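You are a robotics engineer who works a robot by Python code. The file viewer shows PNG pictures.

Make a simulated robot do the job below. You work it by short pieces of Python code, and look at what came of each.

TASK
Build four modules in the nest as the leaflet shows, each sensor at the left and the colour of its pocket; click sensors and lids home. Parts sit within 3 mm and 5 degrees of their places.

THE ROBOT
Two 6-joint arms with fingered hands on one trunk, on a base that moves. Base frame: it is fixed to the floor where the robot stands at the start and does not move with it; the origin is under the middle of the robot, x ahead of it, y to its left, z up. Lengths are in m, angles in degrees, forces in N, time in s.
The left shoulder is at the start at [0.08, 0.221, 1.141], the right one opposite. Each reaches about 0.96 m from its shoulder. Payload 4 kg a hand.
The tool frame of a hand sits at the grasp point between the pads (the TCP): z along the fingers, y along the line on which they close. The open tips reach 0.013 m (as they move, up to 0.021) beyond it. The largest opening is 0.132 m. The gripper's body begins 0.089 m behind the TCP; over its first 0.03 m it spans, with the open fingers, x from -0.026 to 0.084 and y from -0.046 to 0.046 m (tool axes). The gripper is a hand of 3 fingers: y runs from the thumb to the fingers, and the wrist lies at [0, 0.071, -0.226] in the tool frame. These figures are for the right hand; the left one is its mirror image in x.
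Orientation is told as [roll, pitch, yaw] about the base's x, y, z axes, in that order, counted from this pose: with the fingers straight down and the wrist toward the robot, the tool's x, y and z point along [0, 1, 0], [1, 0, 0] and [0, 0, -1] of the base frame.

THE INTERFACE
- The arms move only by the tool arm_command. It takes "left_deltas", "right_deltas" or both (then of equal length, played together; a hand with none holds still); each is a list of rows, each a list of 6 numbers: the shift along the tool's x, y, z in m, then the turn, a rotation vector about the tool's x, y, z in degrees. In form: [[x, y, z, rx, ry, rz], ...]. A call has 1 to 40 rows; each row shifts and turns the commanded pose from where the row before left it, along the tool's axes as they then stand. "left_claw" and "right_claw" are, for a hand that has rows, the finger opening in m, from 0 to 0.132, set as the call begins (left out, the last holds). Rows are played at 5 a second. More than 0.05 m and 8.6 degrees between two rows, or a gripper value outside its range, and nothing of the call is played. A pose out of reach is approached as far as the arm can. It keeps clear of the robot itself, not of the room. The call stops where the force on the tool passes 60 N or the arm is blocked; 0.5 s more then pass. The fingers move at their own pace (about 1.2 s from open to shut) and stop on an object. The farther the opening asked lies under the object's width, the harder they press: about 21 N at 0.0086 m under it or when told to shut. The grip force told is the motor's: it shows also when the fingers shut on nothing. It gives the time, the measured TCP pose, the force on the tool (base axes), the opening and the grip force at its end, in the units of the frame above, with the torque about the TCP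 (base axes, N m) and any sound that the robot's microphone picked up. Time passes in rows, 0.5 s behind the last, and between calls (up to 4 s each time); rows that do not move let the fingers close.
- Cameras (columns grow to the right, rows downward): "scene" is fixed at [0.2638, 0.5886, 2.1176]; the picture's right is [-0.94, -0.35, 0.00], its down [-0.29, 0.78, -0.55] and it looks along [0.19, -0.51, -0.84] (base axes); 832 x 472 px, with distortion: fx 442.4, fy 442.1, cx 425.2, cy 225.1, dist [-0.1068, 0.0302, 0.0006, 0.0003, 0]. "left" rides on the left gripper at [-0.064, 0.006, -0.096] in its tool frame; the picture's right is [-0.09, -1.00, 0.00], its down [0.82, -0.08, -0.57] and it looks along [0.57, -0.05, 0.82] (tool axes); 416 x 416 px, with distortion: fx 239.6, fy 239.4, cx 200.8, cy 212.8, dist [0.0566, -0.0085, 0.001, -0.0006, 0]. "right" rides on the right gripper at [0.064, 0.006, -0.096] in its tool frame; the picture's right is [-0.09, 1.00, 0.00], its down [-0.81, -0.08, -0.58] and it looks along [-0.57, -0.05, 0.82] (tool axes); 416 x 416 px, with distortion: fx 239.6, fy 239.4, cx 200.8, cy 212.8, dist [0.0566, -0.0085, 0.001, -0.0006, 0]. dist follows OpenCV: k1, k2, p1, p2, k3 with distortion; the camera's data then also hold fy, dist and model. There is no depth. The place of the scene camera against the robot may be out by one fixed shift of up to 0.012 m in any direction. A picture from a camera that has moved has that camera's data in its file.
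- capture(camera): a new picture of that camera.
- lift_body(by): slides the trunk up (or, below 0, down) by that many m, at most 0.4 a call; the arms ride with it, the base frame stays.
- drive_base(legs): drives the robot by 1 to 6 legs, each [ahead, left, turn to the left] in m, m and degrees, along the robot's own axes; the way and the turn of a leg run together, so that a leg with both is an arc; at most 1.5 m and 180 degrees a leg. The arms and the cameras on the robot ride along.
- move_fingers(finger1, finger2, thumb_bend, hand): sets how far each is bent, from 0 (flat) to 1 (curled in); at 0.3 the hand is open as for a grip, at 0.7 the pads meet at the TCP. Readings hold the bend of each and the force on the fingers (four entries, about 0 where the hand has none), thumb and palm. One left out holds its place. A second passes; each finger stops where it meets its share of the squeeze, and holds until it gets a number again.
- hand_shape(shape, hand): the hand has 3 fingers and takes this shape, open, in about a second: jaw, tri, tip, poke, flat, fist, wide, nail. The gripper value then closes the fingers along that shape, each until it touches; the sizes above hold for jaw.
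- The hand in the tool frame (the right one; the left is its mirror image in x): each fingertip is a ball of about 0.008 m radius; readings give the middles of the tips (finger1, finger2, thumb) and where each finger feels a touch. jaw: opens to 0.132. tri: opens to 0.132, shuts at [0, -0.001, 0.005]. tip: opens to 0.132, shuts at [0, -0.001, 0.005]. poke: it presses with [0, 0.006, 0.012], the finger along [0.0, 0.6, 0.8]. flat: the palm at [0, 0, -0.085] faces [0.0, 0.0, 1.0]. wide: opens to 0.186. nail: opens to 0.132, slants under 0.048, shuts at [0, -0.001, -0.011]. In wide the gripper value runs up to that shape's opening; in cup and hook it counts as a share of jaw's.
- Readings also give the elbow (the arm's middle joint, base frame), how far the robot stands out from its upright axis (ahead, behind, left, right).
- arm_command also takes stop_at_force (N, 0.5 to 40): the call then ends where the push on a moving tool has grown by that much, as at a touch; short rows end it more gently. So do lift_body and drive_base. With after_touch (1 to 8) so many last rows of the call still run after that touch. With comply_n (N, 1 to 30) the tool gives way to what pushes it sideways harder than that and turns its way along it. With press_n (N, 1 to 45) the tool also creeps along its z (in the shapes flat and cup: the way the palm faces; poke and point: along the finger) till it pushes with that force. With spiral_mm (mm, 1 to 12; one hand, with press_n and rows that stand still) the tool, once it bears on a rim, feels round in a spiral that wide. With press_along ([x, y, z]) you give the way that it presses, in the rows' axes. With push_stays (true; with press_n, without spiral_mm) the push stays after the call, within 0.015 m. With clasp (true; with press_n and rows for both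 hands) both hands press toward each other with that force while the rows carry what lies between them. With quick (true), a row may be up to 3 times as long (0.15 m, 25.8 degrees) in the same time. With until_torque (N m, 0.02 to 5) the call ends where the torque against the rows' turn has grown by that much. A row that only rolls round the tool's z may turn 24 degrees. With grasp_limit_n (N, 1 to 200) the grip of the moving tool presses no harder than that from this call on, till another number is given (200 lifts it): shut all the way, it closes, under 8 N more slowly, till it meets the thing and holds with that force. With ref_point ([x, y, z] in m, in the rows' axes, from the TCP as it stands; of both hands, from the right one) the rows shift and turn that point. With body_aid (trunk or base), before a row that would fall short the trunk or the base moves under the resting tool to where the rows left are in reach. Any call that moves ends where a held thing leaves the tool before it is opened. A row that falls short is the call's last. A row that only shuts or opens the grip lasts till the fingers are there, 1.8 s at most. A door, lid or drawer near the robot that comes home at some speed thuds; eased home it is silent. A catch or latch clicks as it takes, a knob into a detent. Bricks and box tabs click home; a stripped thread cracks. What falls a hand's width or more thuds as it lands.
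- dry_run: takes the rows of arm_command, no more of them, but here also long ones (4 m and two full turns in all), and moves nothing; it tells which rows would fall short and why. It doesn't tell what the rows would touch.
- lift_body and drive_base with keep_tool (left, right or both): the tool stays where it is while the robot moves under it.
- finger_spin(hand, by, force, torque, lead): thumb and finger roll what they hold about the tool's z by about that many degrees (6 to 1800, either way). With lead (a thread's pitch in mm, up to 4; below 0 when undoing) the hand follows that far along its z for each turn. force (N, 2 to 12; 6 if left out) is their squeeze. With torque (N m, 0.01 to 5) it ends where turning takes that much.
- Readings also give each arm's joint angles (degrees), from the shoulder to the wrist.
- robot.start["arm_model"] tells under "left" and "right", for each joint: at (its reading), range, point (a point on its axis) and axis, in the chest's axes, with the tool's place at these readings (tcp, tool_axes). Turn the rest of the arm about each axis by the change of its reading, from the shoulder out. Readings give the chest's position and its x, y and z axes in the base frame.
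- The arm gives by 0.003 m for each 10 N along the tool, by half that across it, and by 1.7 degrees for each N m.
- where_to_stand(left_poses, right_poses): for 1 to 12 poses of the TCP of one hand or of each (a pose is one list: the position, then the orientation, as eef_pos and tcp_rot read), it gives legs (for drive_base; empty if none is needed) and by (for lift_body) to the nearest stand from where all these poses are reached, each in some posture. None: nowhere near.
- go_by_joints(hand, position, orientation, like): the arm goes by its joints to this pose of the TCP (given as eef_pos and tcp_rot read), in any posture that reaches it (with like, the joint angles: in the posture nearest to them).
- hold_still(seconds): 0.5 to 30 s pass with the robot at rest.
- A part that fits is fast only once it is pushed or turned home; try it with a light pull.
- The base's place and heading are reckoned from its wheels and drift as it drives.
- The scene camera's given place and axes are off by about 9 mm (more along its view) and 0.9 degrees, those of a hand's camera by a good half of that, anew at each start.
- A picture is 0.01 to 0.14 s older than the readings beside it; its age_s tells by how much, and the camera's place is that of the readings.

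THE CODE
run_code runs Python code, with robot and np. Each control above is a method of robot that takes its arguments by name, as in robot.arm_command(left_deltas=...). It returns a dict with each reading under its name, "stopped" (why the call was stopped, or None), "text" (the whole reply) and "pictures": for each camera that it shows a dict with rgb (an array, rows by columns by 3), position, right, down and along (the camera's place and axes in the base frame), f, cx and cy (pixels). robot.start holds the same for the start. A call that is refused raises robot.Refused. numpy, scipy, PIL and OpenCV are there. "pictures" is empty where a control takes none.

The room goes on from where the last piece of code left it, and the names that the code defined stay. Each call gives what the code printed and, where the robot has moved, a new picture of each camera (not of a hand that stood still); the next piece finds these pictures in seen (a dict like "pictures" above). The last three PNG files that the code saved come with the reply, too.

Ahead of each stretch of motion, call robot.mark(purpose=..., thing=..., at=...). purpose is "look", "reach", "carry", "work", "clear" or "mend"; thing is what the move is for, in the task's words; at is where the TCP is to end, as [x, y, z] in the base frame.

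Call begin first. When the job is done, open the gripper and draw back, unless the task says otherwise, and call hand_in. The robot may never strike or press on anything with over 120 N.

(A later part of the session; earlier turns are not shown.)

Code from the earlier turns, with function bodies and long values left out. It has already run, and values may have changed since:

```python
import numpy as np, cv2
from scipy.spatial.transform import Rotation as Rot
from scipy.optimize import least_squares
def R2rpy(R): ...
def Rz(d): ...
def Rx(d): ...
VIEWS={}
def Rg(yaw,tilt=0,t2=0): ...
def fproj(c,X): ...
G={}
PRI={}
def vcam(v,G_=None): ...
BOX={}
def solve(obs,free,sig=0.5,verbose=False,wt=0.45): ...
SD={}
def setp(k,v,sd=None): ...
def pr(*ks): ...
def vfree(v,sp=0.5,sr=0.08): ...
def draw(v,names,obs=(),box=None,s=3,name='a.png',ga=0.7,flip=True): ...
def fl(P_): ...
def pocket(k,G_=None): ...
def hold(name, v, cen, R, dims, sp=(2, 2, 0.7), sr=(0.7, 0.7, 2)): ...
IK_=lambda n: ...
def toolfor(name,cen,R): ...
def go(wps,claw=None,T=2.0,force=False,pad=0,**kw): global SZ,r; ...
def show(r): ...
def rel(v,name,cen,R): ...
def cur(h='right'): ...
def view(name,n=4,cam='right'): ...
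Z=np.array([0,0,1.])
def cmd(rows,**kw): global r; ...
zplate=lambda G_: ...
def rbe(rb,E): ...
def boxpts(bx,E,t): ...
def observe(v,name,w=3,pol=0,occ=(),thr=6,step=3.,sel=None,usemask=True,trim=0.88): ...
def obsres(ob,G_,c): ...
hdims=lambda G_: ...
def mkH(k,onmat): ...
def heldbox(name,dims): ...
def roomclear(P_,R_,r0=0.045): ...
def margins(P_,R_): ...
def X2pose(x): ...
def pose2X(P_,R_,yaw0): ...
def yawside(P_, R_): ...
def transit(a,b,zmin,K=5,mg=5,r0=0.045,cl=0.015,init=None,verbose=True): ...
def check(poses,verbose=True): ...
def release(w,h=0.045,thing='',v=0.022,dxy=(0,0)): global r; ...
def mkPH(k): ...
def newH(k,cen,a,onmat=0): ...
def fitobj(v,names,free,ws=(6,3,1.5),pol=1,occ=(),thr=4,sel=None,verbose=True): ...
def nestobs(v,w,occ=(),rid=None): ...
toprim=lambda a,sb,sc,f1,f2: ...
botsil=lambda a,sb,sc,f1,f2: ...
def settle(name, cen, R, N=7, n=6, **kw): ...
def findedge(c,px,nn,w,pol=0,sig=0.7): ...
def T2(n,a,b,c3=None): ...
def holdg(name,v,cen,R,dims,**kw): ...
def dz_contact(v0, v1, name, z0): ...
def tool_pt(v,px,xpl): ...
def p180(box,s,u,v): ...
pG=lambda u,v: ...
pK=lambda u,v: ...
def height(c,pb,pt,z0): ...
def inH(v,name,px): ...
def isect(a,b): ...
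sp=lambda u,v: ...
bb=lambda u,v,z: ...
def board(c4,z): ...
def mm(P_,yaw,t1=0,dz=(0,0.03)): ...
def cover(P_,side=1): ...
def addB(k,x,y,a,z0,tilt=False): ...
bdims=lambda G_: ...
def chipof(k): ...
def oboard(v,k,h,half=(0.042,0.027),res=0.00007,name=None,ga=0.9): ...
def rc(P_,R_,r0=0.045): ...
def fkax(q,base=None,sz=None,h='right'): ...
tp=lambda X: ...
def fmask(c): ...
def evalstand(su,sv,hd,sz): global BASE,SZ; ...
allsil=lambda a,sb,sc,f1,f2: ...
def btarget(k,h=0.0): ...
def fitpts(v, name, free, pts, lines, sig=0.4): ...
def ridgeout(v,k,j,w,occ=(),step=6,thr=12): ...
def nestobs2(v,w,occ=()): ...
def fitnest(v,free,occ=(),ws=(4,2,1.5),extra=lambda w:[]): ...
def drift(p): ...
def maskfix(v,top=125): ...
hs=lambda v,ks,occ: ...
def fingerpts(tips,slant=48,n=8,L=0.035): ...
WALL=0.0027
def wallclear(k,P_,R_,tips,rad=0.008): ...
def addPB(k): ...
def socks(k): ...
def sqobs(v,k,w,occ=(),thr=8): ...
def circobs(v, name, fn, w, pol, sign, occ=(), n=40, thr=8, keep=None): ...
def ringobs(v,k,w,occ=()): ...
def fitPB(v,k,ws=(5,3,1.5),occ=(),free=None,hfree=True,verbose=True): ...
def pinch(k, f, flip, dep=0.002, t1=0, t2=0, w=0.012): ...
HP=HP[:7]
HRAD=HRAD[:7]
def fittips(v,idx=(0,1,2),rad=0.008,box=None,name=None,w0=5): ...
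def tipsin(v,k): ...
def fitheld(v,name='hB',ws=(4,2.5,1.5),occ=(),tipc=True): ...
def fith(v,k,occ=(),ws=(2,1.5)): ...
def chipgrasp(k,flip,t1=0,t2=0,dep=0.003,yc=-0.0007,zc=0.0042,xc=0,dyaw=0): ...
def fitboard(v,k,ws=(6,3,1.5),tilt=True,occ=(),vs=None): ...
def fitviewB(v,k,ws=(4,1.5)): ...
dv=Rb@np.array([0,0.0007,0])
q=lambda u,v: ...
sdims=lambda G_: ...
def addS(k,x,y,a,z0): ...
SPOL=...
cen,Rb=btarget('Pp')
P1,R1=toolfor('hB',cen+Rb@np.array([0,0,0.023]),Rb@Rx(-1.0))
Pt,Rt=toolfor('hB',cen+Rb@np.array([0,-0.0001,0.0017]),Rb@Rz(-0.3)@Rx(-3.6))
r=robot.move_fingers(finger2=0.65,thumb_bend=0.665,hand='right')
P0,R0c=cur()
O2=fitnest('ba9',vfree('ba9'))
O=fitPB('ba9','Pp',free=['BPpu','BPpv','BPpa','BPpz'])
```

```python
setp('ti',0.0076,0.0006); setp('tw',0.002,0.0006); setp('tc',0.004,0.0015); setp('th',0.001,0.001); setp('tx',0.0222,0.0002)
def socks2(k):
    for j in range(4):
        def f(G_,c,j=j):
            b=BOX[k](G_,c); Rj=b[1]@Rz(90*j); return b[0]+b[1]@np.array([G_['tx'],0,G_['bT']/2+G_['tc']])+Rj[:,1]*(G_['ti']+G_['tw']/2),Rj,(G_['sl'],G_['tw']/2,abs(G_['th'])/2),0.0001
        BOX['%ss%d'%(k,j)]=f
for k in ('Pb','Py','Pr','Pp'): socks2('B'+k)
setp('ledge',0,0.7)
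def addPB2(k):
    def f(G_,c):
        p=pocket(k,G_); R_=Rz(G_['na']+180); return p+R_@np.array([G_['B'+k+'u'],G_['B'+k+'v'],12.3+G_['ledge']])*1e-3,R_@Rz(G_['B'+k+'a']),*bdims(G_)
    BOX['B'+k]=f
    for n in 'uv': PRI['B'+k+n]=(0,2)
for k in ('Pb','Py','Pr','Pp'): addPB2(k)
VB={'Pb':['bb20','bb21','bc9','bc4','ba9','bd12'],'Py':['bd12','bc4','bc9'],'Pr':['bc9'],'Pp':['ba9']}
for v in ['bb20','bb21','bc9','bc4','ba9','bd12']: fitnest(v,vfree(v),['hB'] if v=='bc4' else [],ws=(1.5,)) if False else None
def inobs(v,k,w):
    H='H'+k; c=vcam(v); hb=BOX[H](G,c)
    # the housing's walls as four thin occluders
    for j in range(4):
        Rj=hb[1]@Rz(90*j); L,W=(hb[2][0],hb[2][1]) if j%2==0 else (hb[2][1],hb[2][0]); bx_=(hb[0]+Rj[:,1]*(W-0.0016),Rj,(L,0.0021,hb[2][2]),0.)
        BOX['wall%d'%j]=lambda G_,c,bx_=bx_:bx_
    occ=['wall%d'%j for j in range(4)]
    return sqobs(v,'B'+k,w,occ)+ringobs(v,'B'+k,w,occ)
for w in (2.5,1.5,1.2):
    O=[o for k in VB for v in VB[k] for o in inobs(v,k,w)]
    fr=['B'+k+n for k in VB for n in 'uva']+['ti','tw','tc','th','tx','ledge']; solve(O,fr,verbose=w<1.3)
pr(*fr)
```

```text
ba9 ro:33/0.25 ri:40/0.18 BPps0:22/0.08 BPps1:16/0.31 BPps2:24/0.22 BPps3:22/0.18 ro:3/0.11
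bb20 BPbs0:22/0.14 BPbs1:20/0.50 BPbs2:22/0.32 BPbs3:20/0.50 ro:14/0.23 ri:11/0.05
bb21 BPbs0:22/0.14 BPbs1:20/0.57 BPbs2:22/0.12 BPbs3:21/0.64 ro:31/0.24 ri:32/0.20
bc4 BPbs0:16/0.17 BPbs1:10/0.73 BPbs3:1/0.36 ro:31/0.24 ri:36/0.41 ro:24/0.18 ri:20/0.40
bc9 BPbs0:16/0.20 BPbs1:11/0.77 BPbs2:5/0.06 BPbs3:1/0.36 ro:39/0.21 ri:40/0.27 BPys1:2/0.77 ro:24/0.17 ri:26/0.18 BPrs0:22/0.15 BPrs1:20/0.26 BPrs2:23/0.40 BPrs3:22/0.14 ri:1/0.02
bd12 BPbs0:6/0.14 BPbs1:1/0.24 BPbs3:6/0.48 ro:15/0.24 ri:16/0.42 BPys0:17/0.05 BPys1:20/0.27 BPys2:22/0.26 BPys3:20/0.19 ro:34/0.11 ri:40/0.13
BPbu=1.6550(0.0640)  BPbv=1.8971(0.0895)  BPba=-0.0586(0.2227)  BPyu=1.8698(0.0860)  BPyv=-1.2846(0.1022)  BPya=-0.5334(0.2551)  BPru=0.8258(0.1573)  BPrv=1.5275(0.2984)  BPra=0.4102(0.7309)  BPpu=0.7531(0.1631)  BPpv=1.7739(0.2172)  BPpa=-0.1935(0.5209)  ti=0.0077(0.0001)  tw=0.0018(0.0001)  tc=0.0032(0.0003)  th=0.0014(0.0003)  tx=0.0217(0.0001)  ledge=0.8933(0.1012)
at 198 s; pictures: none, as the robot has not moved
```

```python
HP=np.vstack([HP[:7],[-0.012,0.074,0.005]]); HRAD=np.r_[HRAD[:7],0.01]
ANG=np.degrees(np.arcsin(0.012/(0.0133+0.016-0.0016))); print(ANG)
def spinch(k,near,dep=0.0018,t2=-1.5,mid=(0.006,-0.0006,0.0045)):
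    b=BOX[k](G,None); a=np.degrees(np.arctan2(b[1][1,0],b[1][0,0]))-ANG; a+=90*np.round((near-a)/90); R_=Rg(a,0,t2)
    return b[0]+Z*(b[2][2]-dep)-R_@np.array(mid),R_
for k in ('Sy','Sp','Sr'): G[k+'z']=0.8688
PS,RS=spinch('Sy',85); print(PS,R2rpy(RS),np.round(margins(PS,RS)[0]))
robot.mark(purpose='reach',thing='yellow sensor',at=fl(PS))
r=robot.move_fingers(finger1=0.625,finger2=0.3,thumb_bend=0.625,hand='right'); print(r['right_fingertips'])
wps=transit(cur(),(PS+Z*0.024,RS),0.94,K=3,mg=4,r0=0.03); go(wps,grasp_limit_n=4); print(r['right_fingertips'],r['right_bend'])
c=view('sy1'); _=draw('sy1',['Sy','Sp','Sr'],name='a.png')
```

```text
25.671638464437116
[ 0.60896694 -0.37817377  0.88430349] [ 0.         -1.5        85.58290265] [ 79.  24.  55.  32.  68.  67. 101.]
[[0.0127, 0.0111, 0.005], [-0.012, 0.0338, 0.0096], [-0.0005, -0.0219, 0.0041]]
[[763, 50, 943, 108, 0, 0], [725, -57, 940, 102, 0, 0], [686, -164, 940, 97, 0, -1], [648, -271, 940, 91, 0, -1], [609, -378, 908, 86, 0, -2]]
rows 13 margins [79 23 48 12 71 65 37] max step 7.6 room 0.142 q_end [  28    1    0   97  -37  -86 -107]
t 202.2 stopped None | P [0.6075, -0.3798, 0.9056] rpy [-0.2, -1.8, 85.7] F [-0.8, -0.5, -0.2] M [0.0, 0.05, -0.03] open 0.03 grip 0.0 ff [0.0, 0.0, 0.1, 0.0, 0.1, 0.0]
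   err mm/deg [-1.5 -1.6 -2.7] [ 0.28 -0.22  0.11]
[[0.012, 0.0205, 0.0057], [-0.0119, 0.0672, 0.0076], [-0.0005, -0.0219, 0.0041]] [0.62, 0.34, 0.62]
at 202 s; pictures: scene, right, a.png
```

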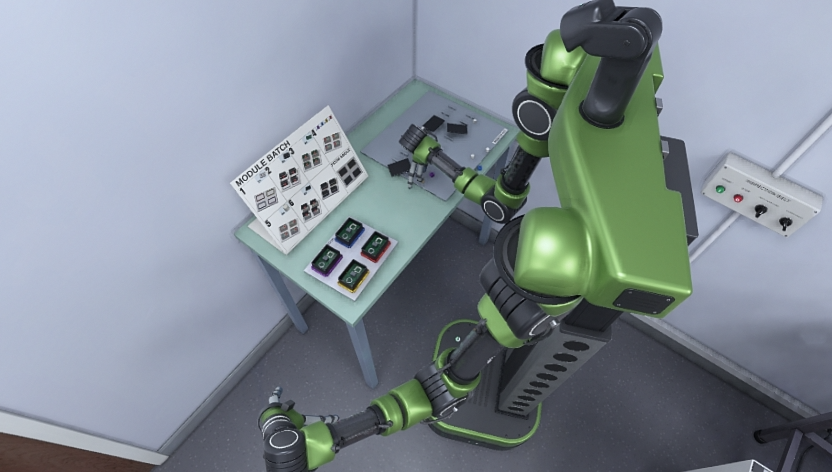

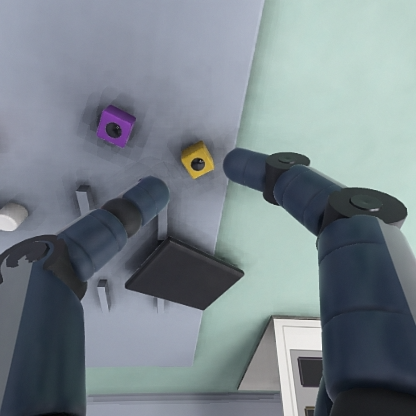

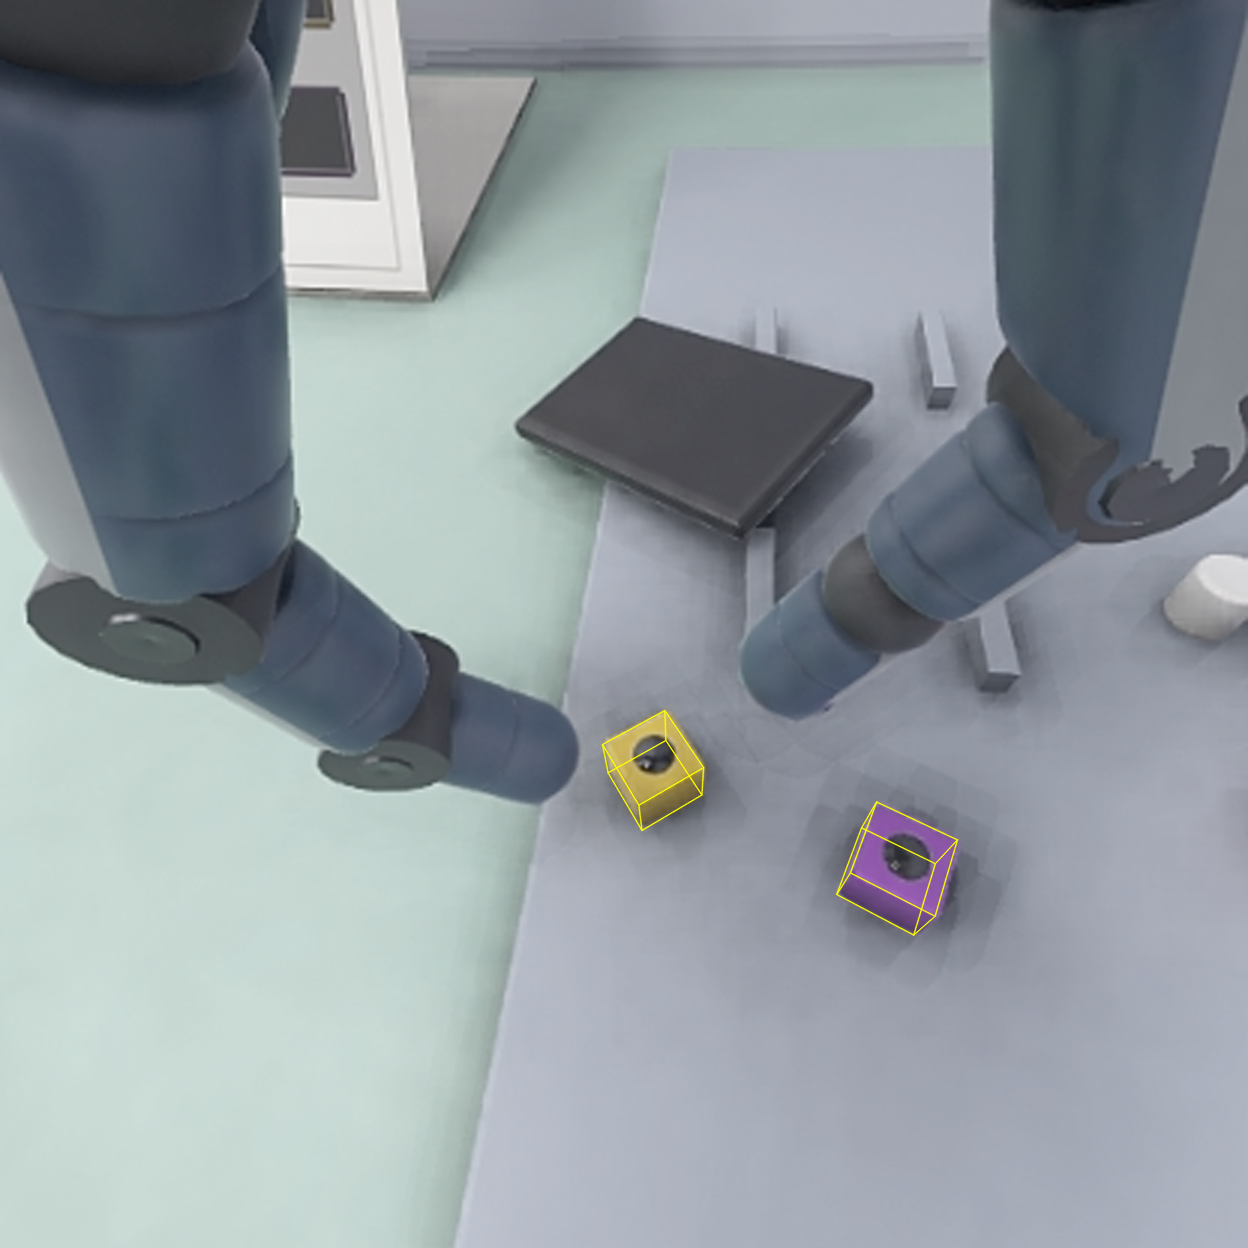

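```python
def sobs(v,k,w,col=None,occ=()): return observe(v,k,w,SPOL[col or k],occ,sel=allsil,trim=.7,thr=4,step=1.5)
for w in (2,1.2):
    O=[sobs(v,k,w) for k in ('Sy','Sp') for v in ('ba1','ba3','ba5','sy1')]+[sobs(v,'Sp',w) for v in ('bc1','bc2')]
    fr=[k+n for k in ('Sy','Sp') for n in 'xyaz']+['cs','ch']+[x for v in ('ba1','ba3','ba5','bc1','bc2') for x in vfree(v)]; solve(O,fr,verbose=False)
pr(*fr[:10])
def fitS(v,k,ws=(3,1.5),fr='xya'):
    for w in ws: O=[sobs(v,k,w)]; solve(O,[k+n for n in fr],verbose=w==ws[-1])
    pr(*[k+n for n in fr]); return O
O=fitS('sy1','Sy'); _=draw('sy1',['Sy','Sp'],O,box=(85,95,230,190),s=9,name='b.png')
PS,RS=spinch('Sy',85,dep=0.0016)
go([(PS+Z*0.009,RS,0.006),(PS,RS,0.004)],T=1); print(r['right_fingertips'],r.get('right_touch'))
c=view('sy2')
def fitviewS(v,k,ws=(4,1.5),others=()):
    for w in ws: O=[sobs(v,q_,w) for q_ in (k,)+tuple(others)]; solve(O,vfree(v),verbose=w==ws[-1])
    pr(*vfree(v)[3:]); return O
O=fitviewS('sy2','Sy',others=('Sp',)); print('tool err',np.round(RS.T@(cur()[0]-PS)*1e3,2),tipsin('sy2','Sy')); _=draw('sy2',['Sy','Sp'],O,box=(85,115,260,230),s=8,name='a.png')
```

```text
Syx=0.6032(0.0001)  Syy=-0.3785(0.0001)  Sya=19.4401(1.3999)  Syz=0.8690(0.0003)  Spx=0.5785(0.0001)  Spy=-0.4160(0.0001)  Spa=-37.5849(0.7747)  Spz=0.8693(0.0003)  cs=0.0134(0.0001)  ch=0.0127(0.0002)
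sy1 Sy:66/0.11
Syx=0.6032(0.0001)  Syy=-0.3785(0.0001)  Sya=19.0973(1.6645)
rows 6 margins [ 79  24  51  29  69  65 100] max step 1.4 room 0.150 q_end [  28    2    0   92  -37  -84 -103]
t 203.7 stopped None | P [0.6101, -0.3773, 0.8856] rpy [0.4, -1.4, 83.4] F [-0.4, -0.1, 0.5] M [0.05, -0.03, -0.04] open 0.03 grip 0.1 ff [0.1, 0.0, 0.0, 0.1, 0.1, 0.1]
   err mm/deg [0.9 1.4 0.9] [-0.05  0.41 -0.02]
[[0.012, 0.0205, 0.0057], [-0.0119, 0.0741, 0.005], [-0.0005, -0.0219, 0.0041]] None
sy2 Sy:77/0.15 Sp:92/0.12
sy2_d3=-0.3728(0.0906)  sy2_d4=-0.4596(0.0944)  sy2_d5=-0.4695(0.2153)
tool err [-0.73  0.62 -0.62] [[4.6, 21.9, -1.6], [49.4, 59.8, 0.2], [-2.5, -21.8, -1.1]]
at 204 s; pictures: scene, right, b.png, a.png
```

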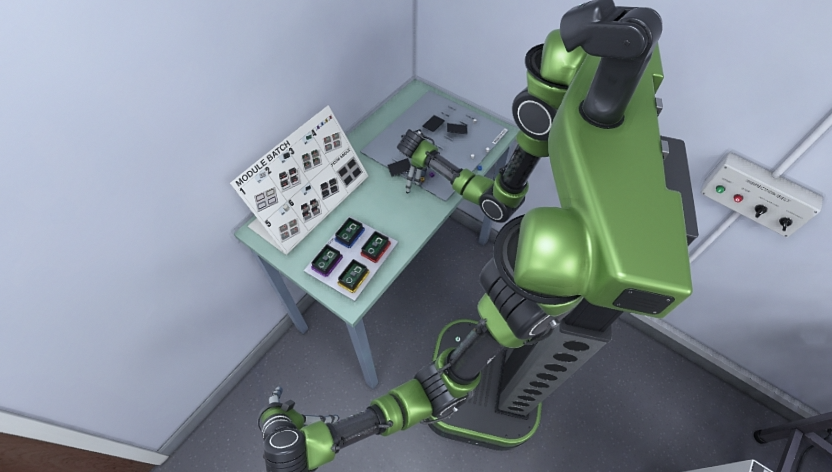

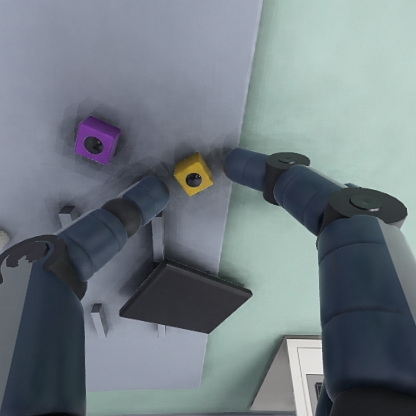

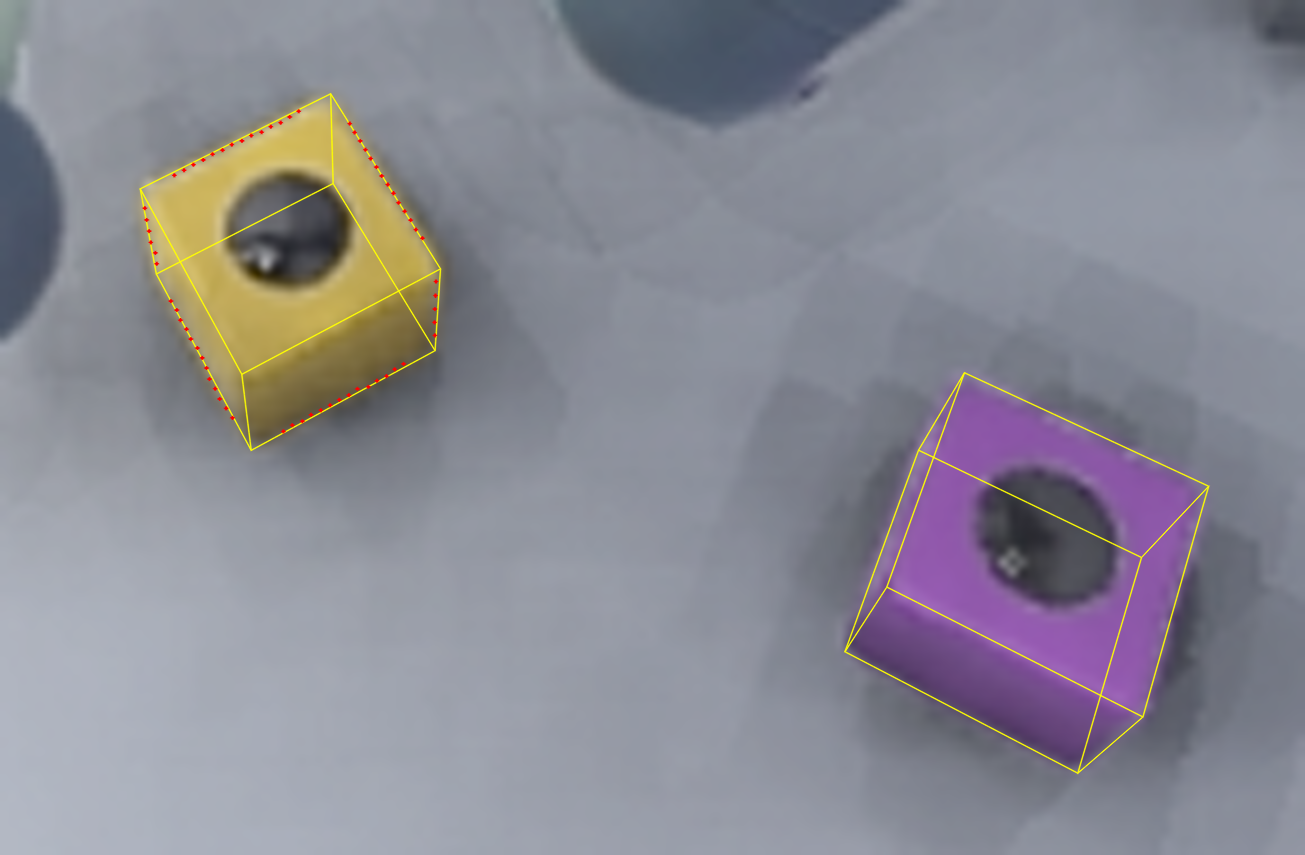

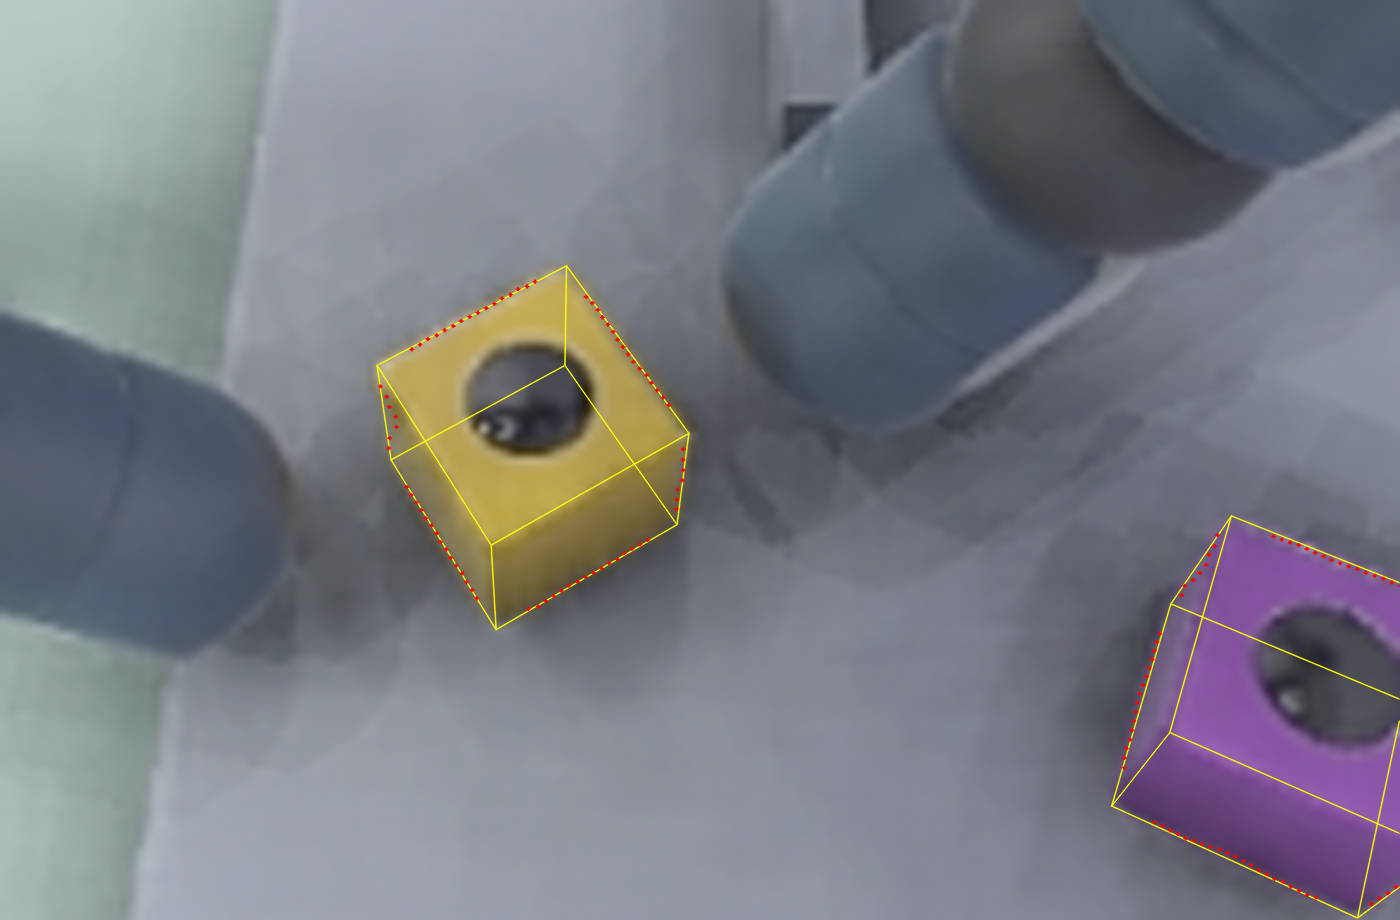

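```python
cmd([[0.0007,-0.0003,0.001,0,0,0]])
r=robot.move_fingers(finger1=0.72,thumb_bend=0.72,hand='right'); show(r); print(r['right_fingertips'],r.get('right_touch'),r['right_bend'])
c=view('sy3'); O=fitviewS('sy3','Sp'); O=fitS('sy3','Sy'); print(tipsin('sy3','Sy')); _=draw('sy3',['Sy','Sp'],O,box=(85,115,260,230),s=8,name='a.png')
```

```text
t 204.2 stopped None | P [0.6088, -0.3783, 0.8835] rpy [0.4, -1.5, 83.4] F [-0.6, -0.2, 0.5] M [-0.02, 0.02, 0.04] open 0.03 grip 0.1 ff [0.0, 0.1, 0.1, 0.0, 0.0, 0.0]
t 205.5 stopped None | P [0.6085, -0.3786, 0.8838] rpy [0.3, -1.4, 83.5] F [-0.7, -1.5, 2.9] M [-0.07, 0.03, -0.03] open 0.0194 grip 1.1 ff [0.0, 0.0, 0.0, 0.0, 2.7, 0.0]
[[0.0118, 0.0135, 0.0051], [-0.0119, 0.0741, 0.005], [-0.0003, -0.0185, 0.0063]] [None, None, [-0.0022, -0.0215, 0.0155]] [0.67, 0.3, 0.66]
sy3 Sp:91/0.11
sy3_d3=0.5872(0.1204)  sy3_d4=-0.1012(0.1866)  sy3_d5=0.2135(0.3681)
sy3 Sy:29/0.19
Syx=0.6022(0.0003)  Syy=-0.3773(0.0006)  Sya=20.1261(3.0183)
[[1.2, 13.3, -2.0], [49.6, 56.7, -0.7], [-2.3, -20.7, -4.0]]
at 206 s; pictures: scene, right, a.png
```

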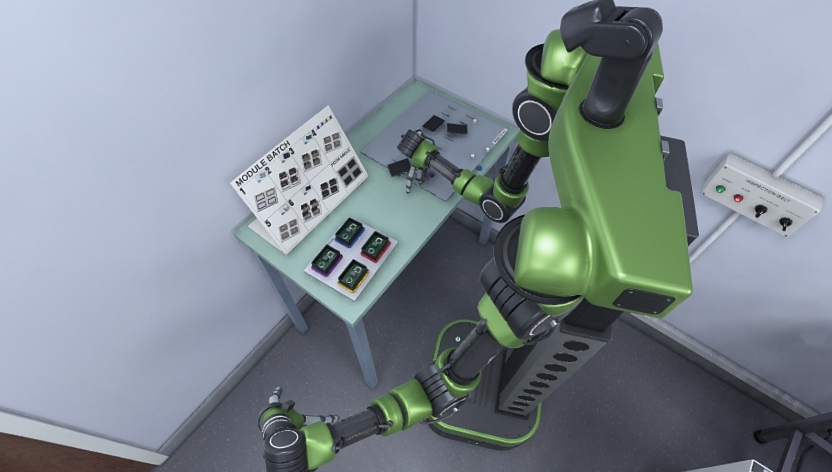

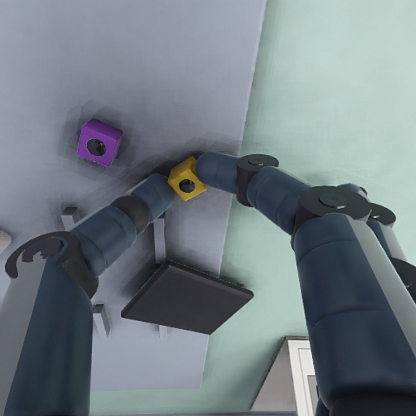

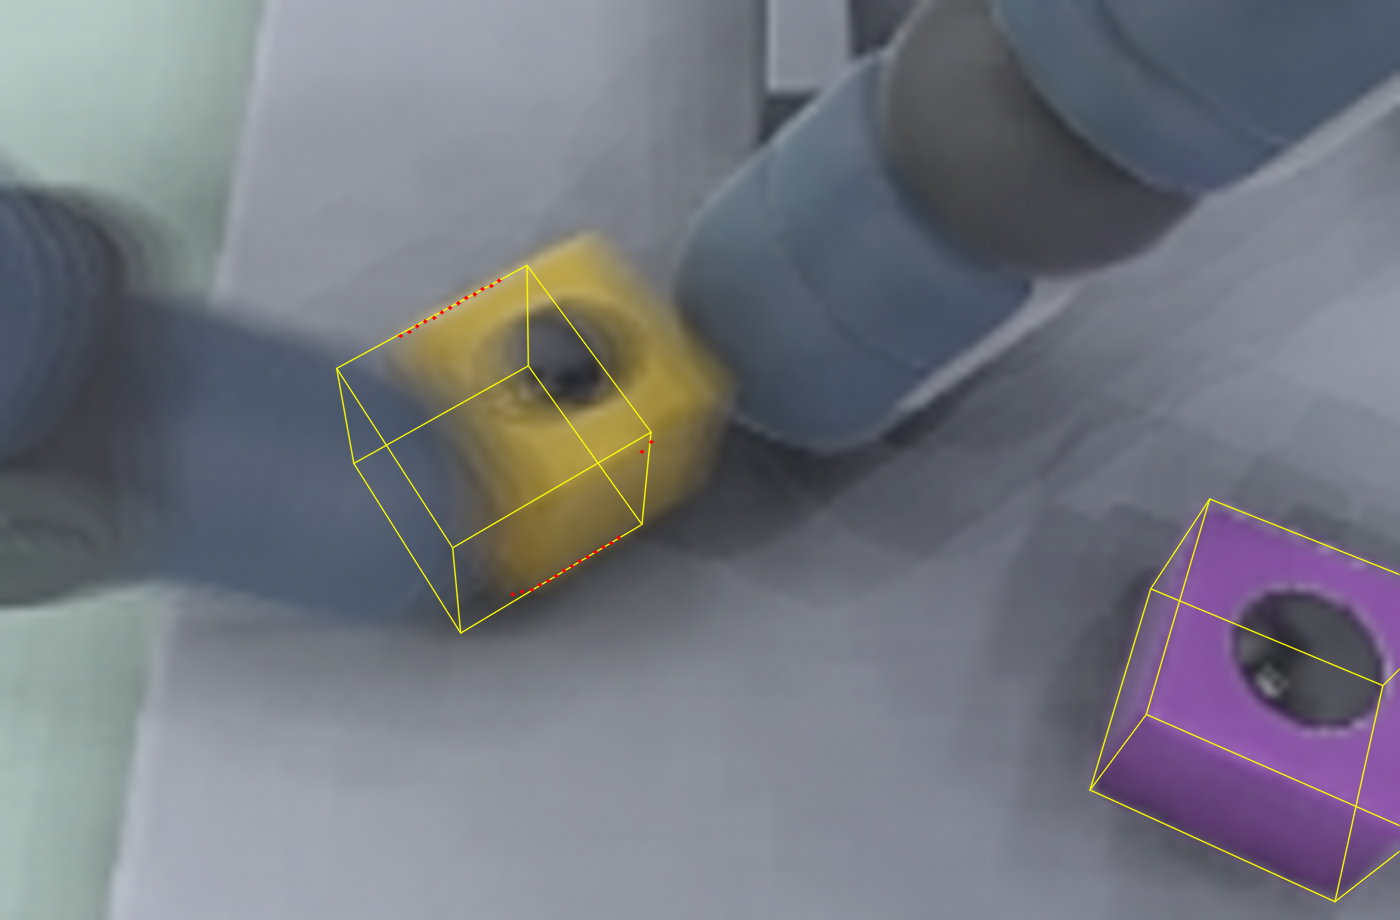

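```python
r=robot.hold_still(seconds=0.5); show(r); print(r['right_fingertips'],r.get('right_touch'),r['right_bend'])
c=view('sy4'); O=fitviewS('sy4','Sp'); G['Syx']+=0.002; G['Syy']-=0.006; O=fitS('sy4','Sy',ws=(5,3,1.5)); print(tipsin('sy4','Sy')); _=draw('sy4',['Sy','Sp'],O,box=(85,115,260,230),s=8,name='a.png')
```

```text
t 206.8 stopped None | P [0.6086, -0.3783, 0.8839] rpy [0.3, -1.4, 83.5] F [0.7, -0.7, 2.5] M [-0.08, 0.01, 0.01] open 0.0137 grip 3.5 ff [1.4, 0.0, 0.0, 0.0, 4.4, 0.0]
[[0.0123, 0.0075, 0.0048], [-0.0119, 0.0741, 0.005], [-0.0003, -0.0185, 0.0063]] [[0.0081, 0.0008, 0.0042], None, [-0.0002, -0.0189, 0.0124]] [0.71, 0.3, 0.66]
sy4 Sp:91/0.12
sy4_d3=0.5603(0.1213)  sy4_d4=-0.1066(0.1878)  sy4_d5=0.1654(0.3683)
sy4 Sy:55/0.24
Syx=0.6040(0.0001)  Syy=-0.3833(0.0001)  Sya=22.2178(1.9390)
[[-0.9, 14.6, -1.8], [52.4, 61.3, -0.6], [-2.3, -14.2, -3.9]]
at 207 s; pictures: scene, a.png
```

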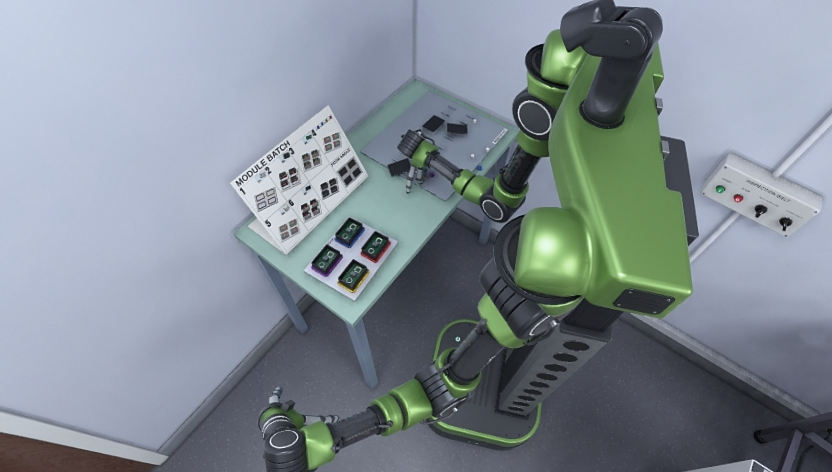

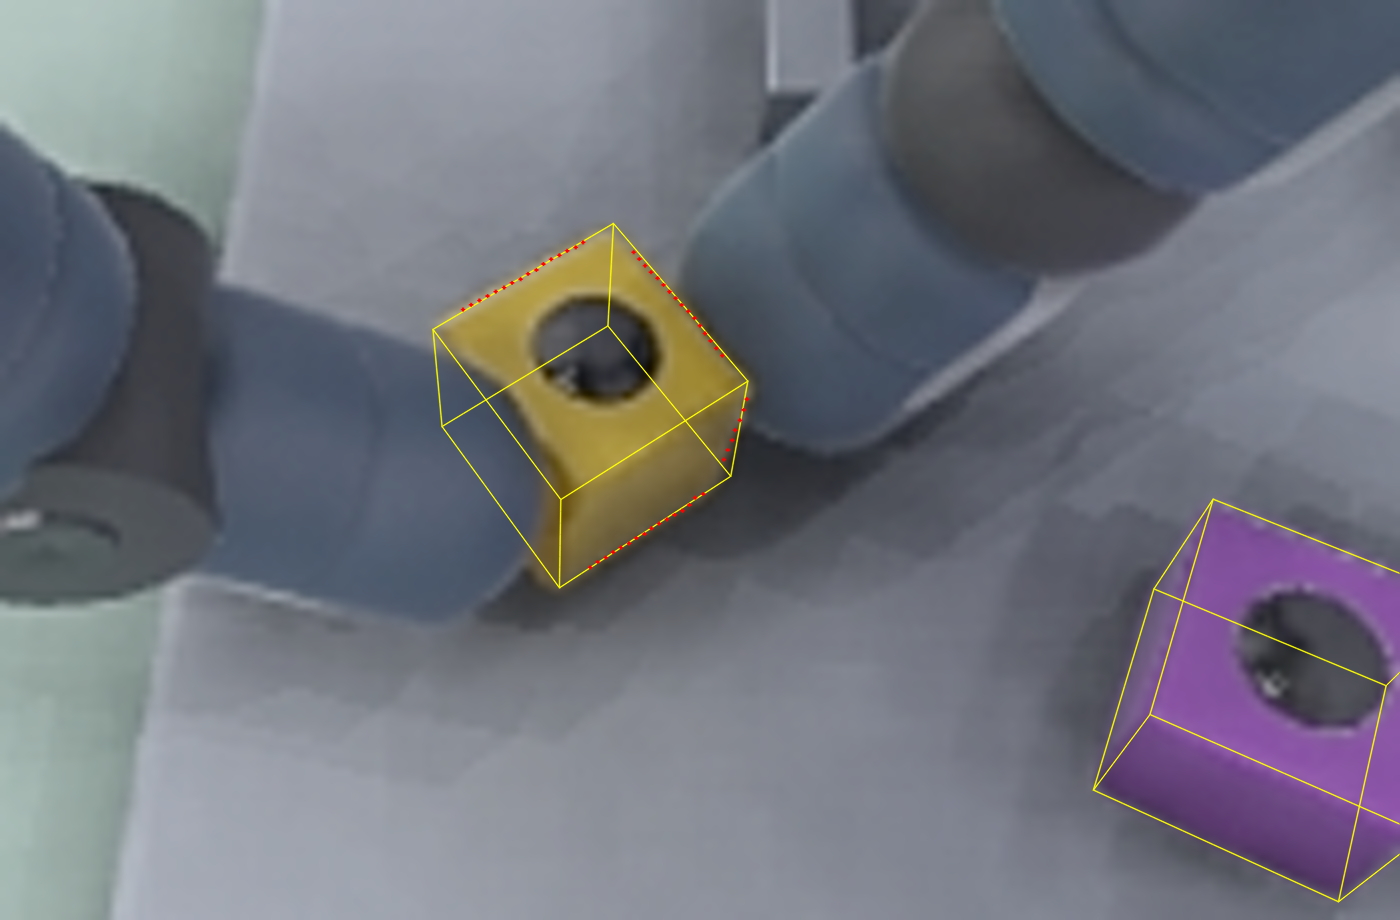

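```python
b=BOX['Sy'](G,None); hold('hS','sy4',b[0],b[1],sdims,sp=(1.5,1.5,1.0),sr=(5,5,5)); COL='Sy'
def starget(k,h=0.0):
    b=BOX['B'+k](G,None); return b[0]+b[1]@np.array([0.022,0,G['bT']/2+G['ch']/2+h]),b[1]
cen,Rb=starget('Py'); robot.mark(purpose='carry',thing='yellow sensor to its socket',at=fl(cen+Z*0.02))
P0,R0c=cur(); go([(P0+Z*0.008,R0c,0.006),(P0+Z*0.026+[0,0.008,0],R0c,0.015)],T=1); print(r['right_fingertips'],r.get('right_touch'),r['right_bend'])
setp('lr',0.0037,0.0003); setp('lz',0.0,0.0005)
def lensobs(v,k,w):
    def fn(G_,c): b=BOX[k](G_,c); return b[0]+b[1][:,2]*(b[2][2]+G_['lz']),b[1],G_['lr']
    return circobs(v,'lens',fn,w,np.ones(3)/3,1,n=24,thr=4)
def fitheldS(v,ws=(4,2.5,1.2),name='hS'):
    for w in ws:
        O=[sobs(v,name,w,COL),lensobs(v,name,w)]
        if w<2: O+=[observe(v,name,w,0,sel=lambda a,sb,sc,f1,f2:f1 and f2,trim=.7,thr=2,step=1.5)]
        solve(O,IK_(name),verbose=w==ws[-1])
    print('inhand d',np.round([G[k] for k in IK_(name)],2),'sd',np.round([SD[k] for k in IK_(name)],2),'tips',tipsin(v,name)[::2]); return O
O=[lensobs(v,k,2) for v,k in (('sy1','Sy'),('sy1','Sp'),('sy2','Sp'),('sy4','Sy'),('bc1','Sp'))][1:]; solve(O,['lr','lz'],verbose=True); pr('lr','lz')
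c=view('sy5'); O=fitheldS('sy5'); _=draw('sy5',['hS'],O,box=(130,135,260,230),s=10,name='a.png')
```

```text
rows 4 margins [ 79  24  50  26  70  67 101] max step 2.1 room 0.151 q_end [  27    1    0   97  -38  -89 -105]
t 208.1 stopped None | P [0.6086, -0.3696, 0.909] rpy [0.3, -1.5, 83.6] F [-0.2, -0.2, 0.3] M [-0.03, -0.03, 0.0] open 0.0135 grip 1.8 ff [1.6, 0.1, 0.0, 0.0, 1.6, 0.0]
   err mm/deg [-0.5  1.5 -1.5] [ 0.22 -0.03  0.15]
[[0.0123, 0.0062, 0.003], [-0.0119, 0.0741, 0.005], [-0.0001, -0.0196, 0.0066]] [[0.0071, 0.0008, 0.0043], None, [0.0042, -0.0127, 0.0045]] [0.71, 0.3, 0.66]
bc1 lens:24/0.10
sy1 lens:24/0.15
sy2 lens:24/0.12
sy4 lens:24/0.80
lr=0.0037(0.0001)  lz=-0.0000(0.0002)
sy5 hS:55/0.23 lens:23/0.35 hS:24/0.37
inhand d [-0.47  0.11  0.5   8.47  0.46  1.06] sd [0.3  0.34 0.75 2.16 0.97 1.18] tips [[-0.8, 14.0, -2.5], [-2.9, -14.7, -2.5]]
at 208 s; pictures: scene, right, a.png
```

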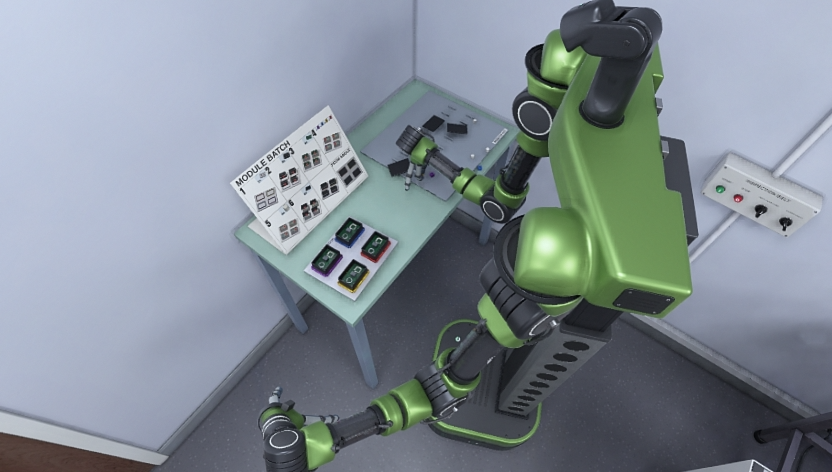

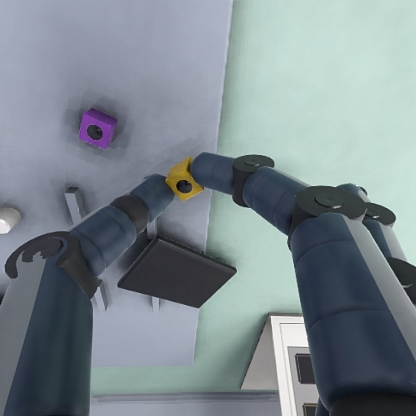

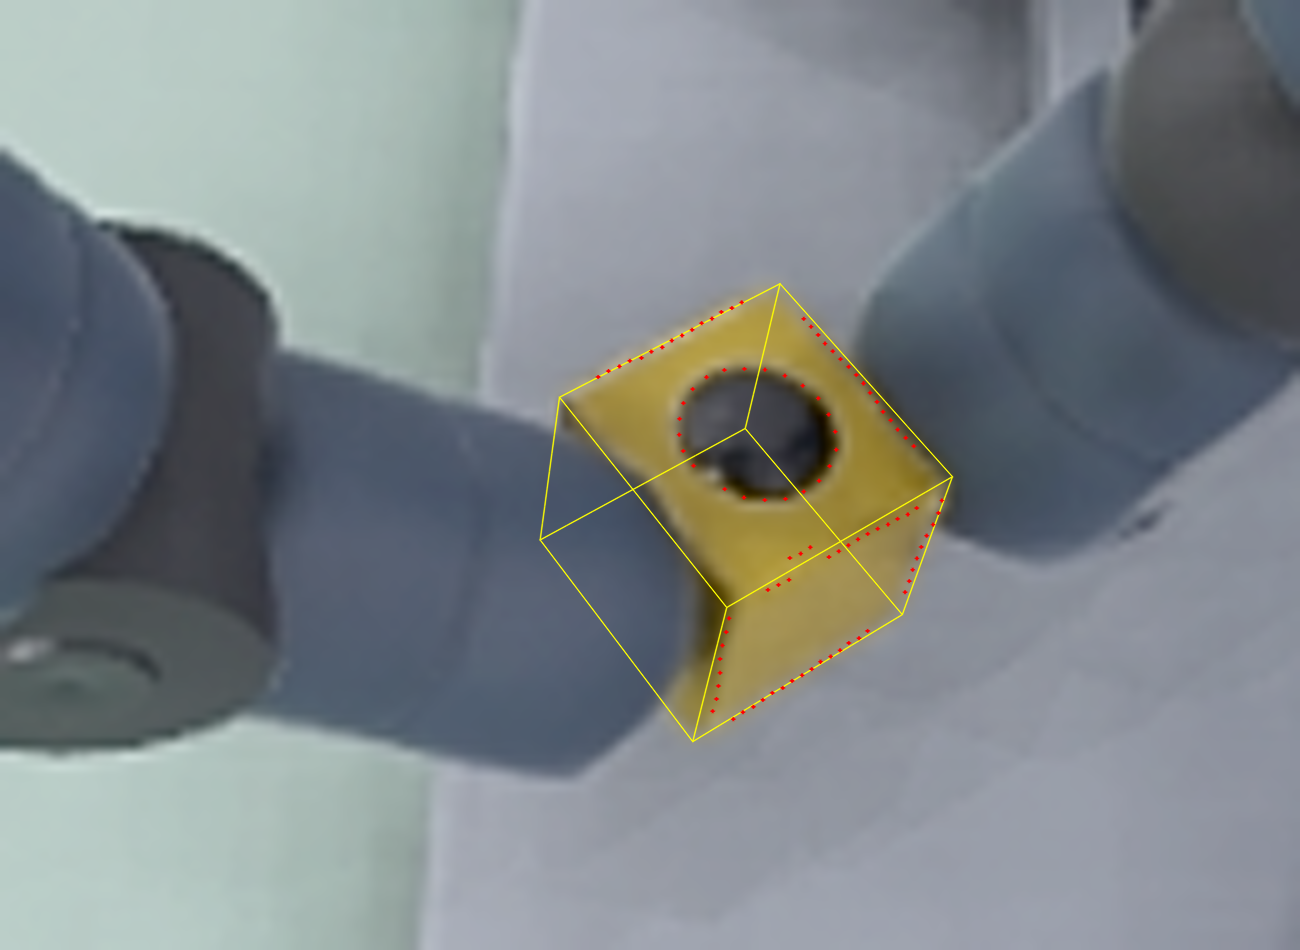

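```python
def slants(v,idx=(0,2),verbose=True):
    # fit tip centre and slant of the last link from its two silhouette lines and its round end
    c=vcam(v); out={}; obs=[]
    for i in idx:
        s=-1 if i==2 else 1; x=[0.012,-0.012,0.][i]; t0=np.array(VIEWS[v]['tips'][i]); z0=np.r_[t0[1:]*1e3,48.]; z=z0.copy()
        def sil(z):
            p=np.array([x,z[0]*1e-3,z[1]*1e-3]); a=np.array([0,s*np.sin(np.radians(z[2])),-np.cos(np.radians(z[2]))]); A=c['Rt']@a; Ls=np.linspace(0.002,0.013,10)
            C=c['Pt']+(p+Ls[:,None]*a)@c['Rt'].T; n=np.cross(A,C[0]-c['position']); n/=np.linalg.norm(n)
            return fproj(c,np.vstack([C+0.008*n,C-0.008*n])),fproj(c,np.vstack([C,C]))
        for w in (5,3,1.5):
            px,pc_=sil(z); nn=px-pc_; nn/=np.linalg.norm(nn,axis=1,keepdims=True); me,st=findedge(VIEWS[v],px,nn,w,0); k=st>3
            z=least_squares(lambda z:np.r_[((sil(z)[0]-me)*nn).sum(1)[k],(z-z0)/[1.5,1.5,30]],z,loss='cauchy',f_scale=0.5).x
        out[i]=z; obs.append(dict(v=v,me=me[k]))
    if verbose: print(v,{i:np.round(out[i],1).tolist() for i in out})
    return out,obs
sl,ob=slants('sy5'); _=draw('sy5',[],ob,box=(110,135,270,235),s=8,name='a.png')
for v in ('sy1','sy2','sy4','bb10','bd4'): slants(v)
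def wallclear2(k,P_,R_,tips,sl,idx=(0,2),rad=0.0083):
    b=BOX['H'+k](G,None); h=np.array(b[2]); o=[]
    for i in idx:
        s=-1 if i==2 else 1; a=np.radians(sl[i]); pts=np.array(tips[i])+np.linspace(0,0.03,40)[:,None]*np.array([0,s*np.sin(a),-np.cos(a)])
        X=(P_+pts@R_.T-b[0])@b[1]; dz=np.maximum(X[:,2]-h[2],0); dx=np.maximum(h[0]-WALL-np.abs(X[:,0]),0); dy=np.maximum(h[1]-WALL-np.abs(X[:,1]),0)
        o+=[np.hypot(dx,dz).min()-rad,np.hypot(dy,dz).min()-rad]
    return np.round(np.array(o)*1e3,1)
```

```text
sy5 {0: [6.4, 3.9, 56.6], 2: [-22.7, 0.6, 32.2]}
sy1 {0: [20.5, 5.8, 34.6], 2: [-29.7, -9.9, 41.8]}
sy2 {0: [3.5, 19.7, 47.6], 2: [-32.7, -11.5, 28.7]}
sy4 {0: [-21.7, 22.4, 51.3], 2: [-21.7, 6.2, 28.8]}
bb10 {0: [11.6, 12.5, 43.9], 2: [-31.7, -8.1, 31.0]}
bd4 {0: [15.0, 5.5, 48.4], 2: [-17.4, 3.3, 33.5]}
at 208 s; pictures: a.png
```

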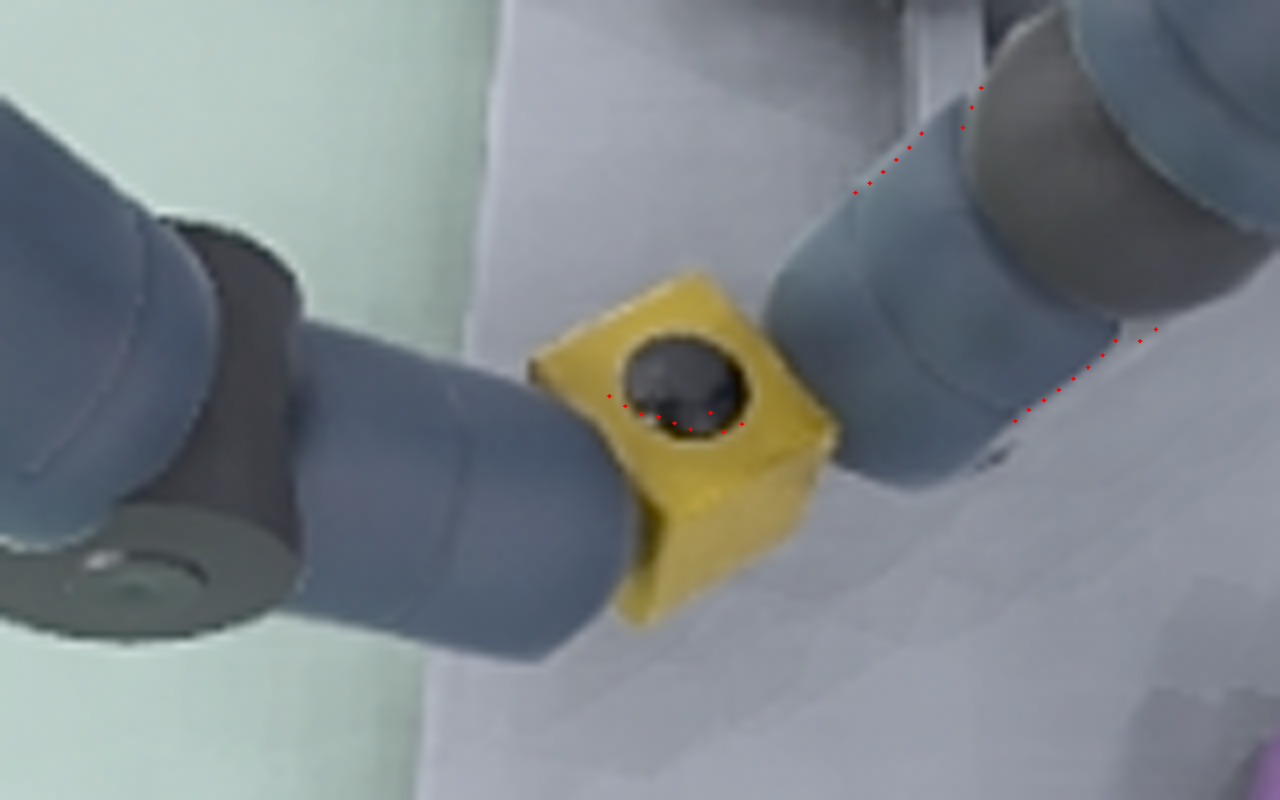

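```python
def backx(v,px,x):
    c=vcam(v); f=lambda z:fproj(c,c['Pt']+c['Rt']@np.array([x,z[0],z[1]]))-px
    return least_squares(f,[0,0]).x*1e3
bx=(110,135,270,235); q=lambda u,v:np.array(p180(bx,8,u,v))
def lineang(v,x,pairs):
    o=[]
    for a,b in pairs:
        d=backx(v,q(*a),x)-backx(v,q(*b),x); o.append(np.degrees(np.arctan2(abs(d[0]),-d[1])))
    return np.round(o,1)
print('finger',lineang('sy5',0.012,[((305,320),(460,365)),((285,612),(530,660)),((295,466),(495,512))]),'thumb',lineang('sy5',0,[((965,97),(855,195)),((1115,340),(1010,420)),((1040,218),(905,345))]))
print('joint discs',backx('sy5',q(142,583),0.021))
fittips('sy5',idx=(0,2))
cen,Rb=starget('Py'); tips=r['right_fingertips']; SL={0:56,2:38}
b=BOX['hS'](G,vcam('sy5')); print(np.degrees(Rot.from_matrix(b[1]).as_euler('xyz')))
Rs=Rb@Rz(180)   # cube's y (thumb to finger) across the housing
for tilt in (0,3,5,8):
    for h in np.arange(0.008,0.02,0.0005):
        Pt,Rt=toolfor('hS',cen+Z*h,Rs@Rx(tilt)); wc=wallclear2('Py',Pt,Rt,tips,SL)
        if wc.min()>1.2: print(tilt,'h',round(h*1e3,1),np.round(R2rpy(Rt),1),wc); break
```

```text
finger [53.5 53.9 54.8] thumb [30.  26.6 23.9]
joint discs [ 22.66171078 -12.64948648]
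0 [12.   6.1  2.2] res 0.26 | 2 [  0.  -20.2   3.2] res 0.46 | 
[ 8.60657348  0.32681264 23.35296331]
0 h 15.5 [ -4.3   5.9 139.7] [6.7 1.7 4.8 4.5]
3 h 14.0 [ -2.8   3.3 139.8] [6.4 1.4 3.9 3.2]
5 h 13.5 [ -1.8   1.5 139.8] [6.4 1.6 3.5 2.5]
8 h 13.0 [ -0.3  -1.1 139.8] [6.5 2.2 3.  1.4]
at 208 s; pictures: none, as the robot has not moved
```

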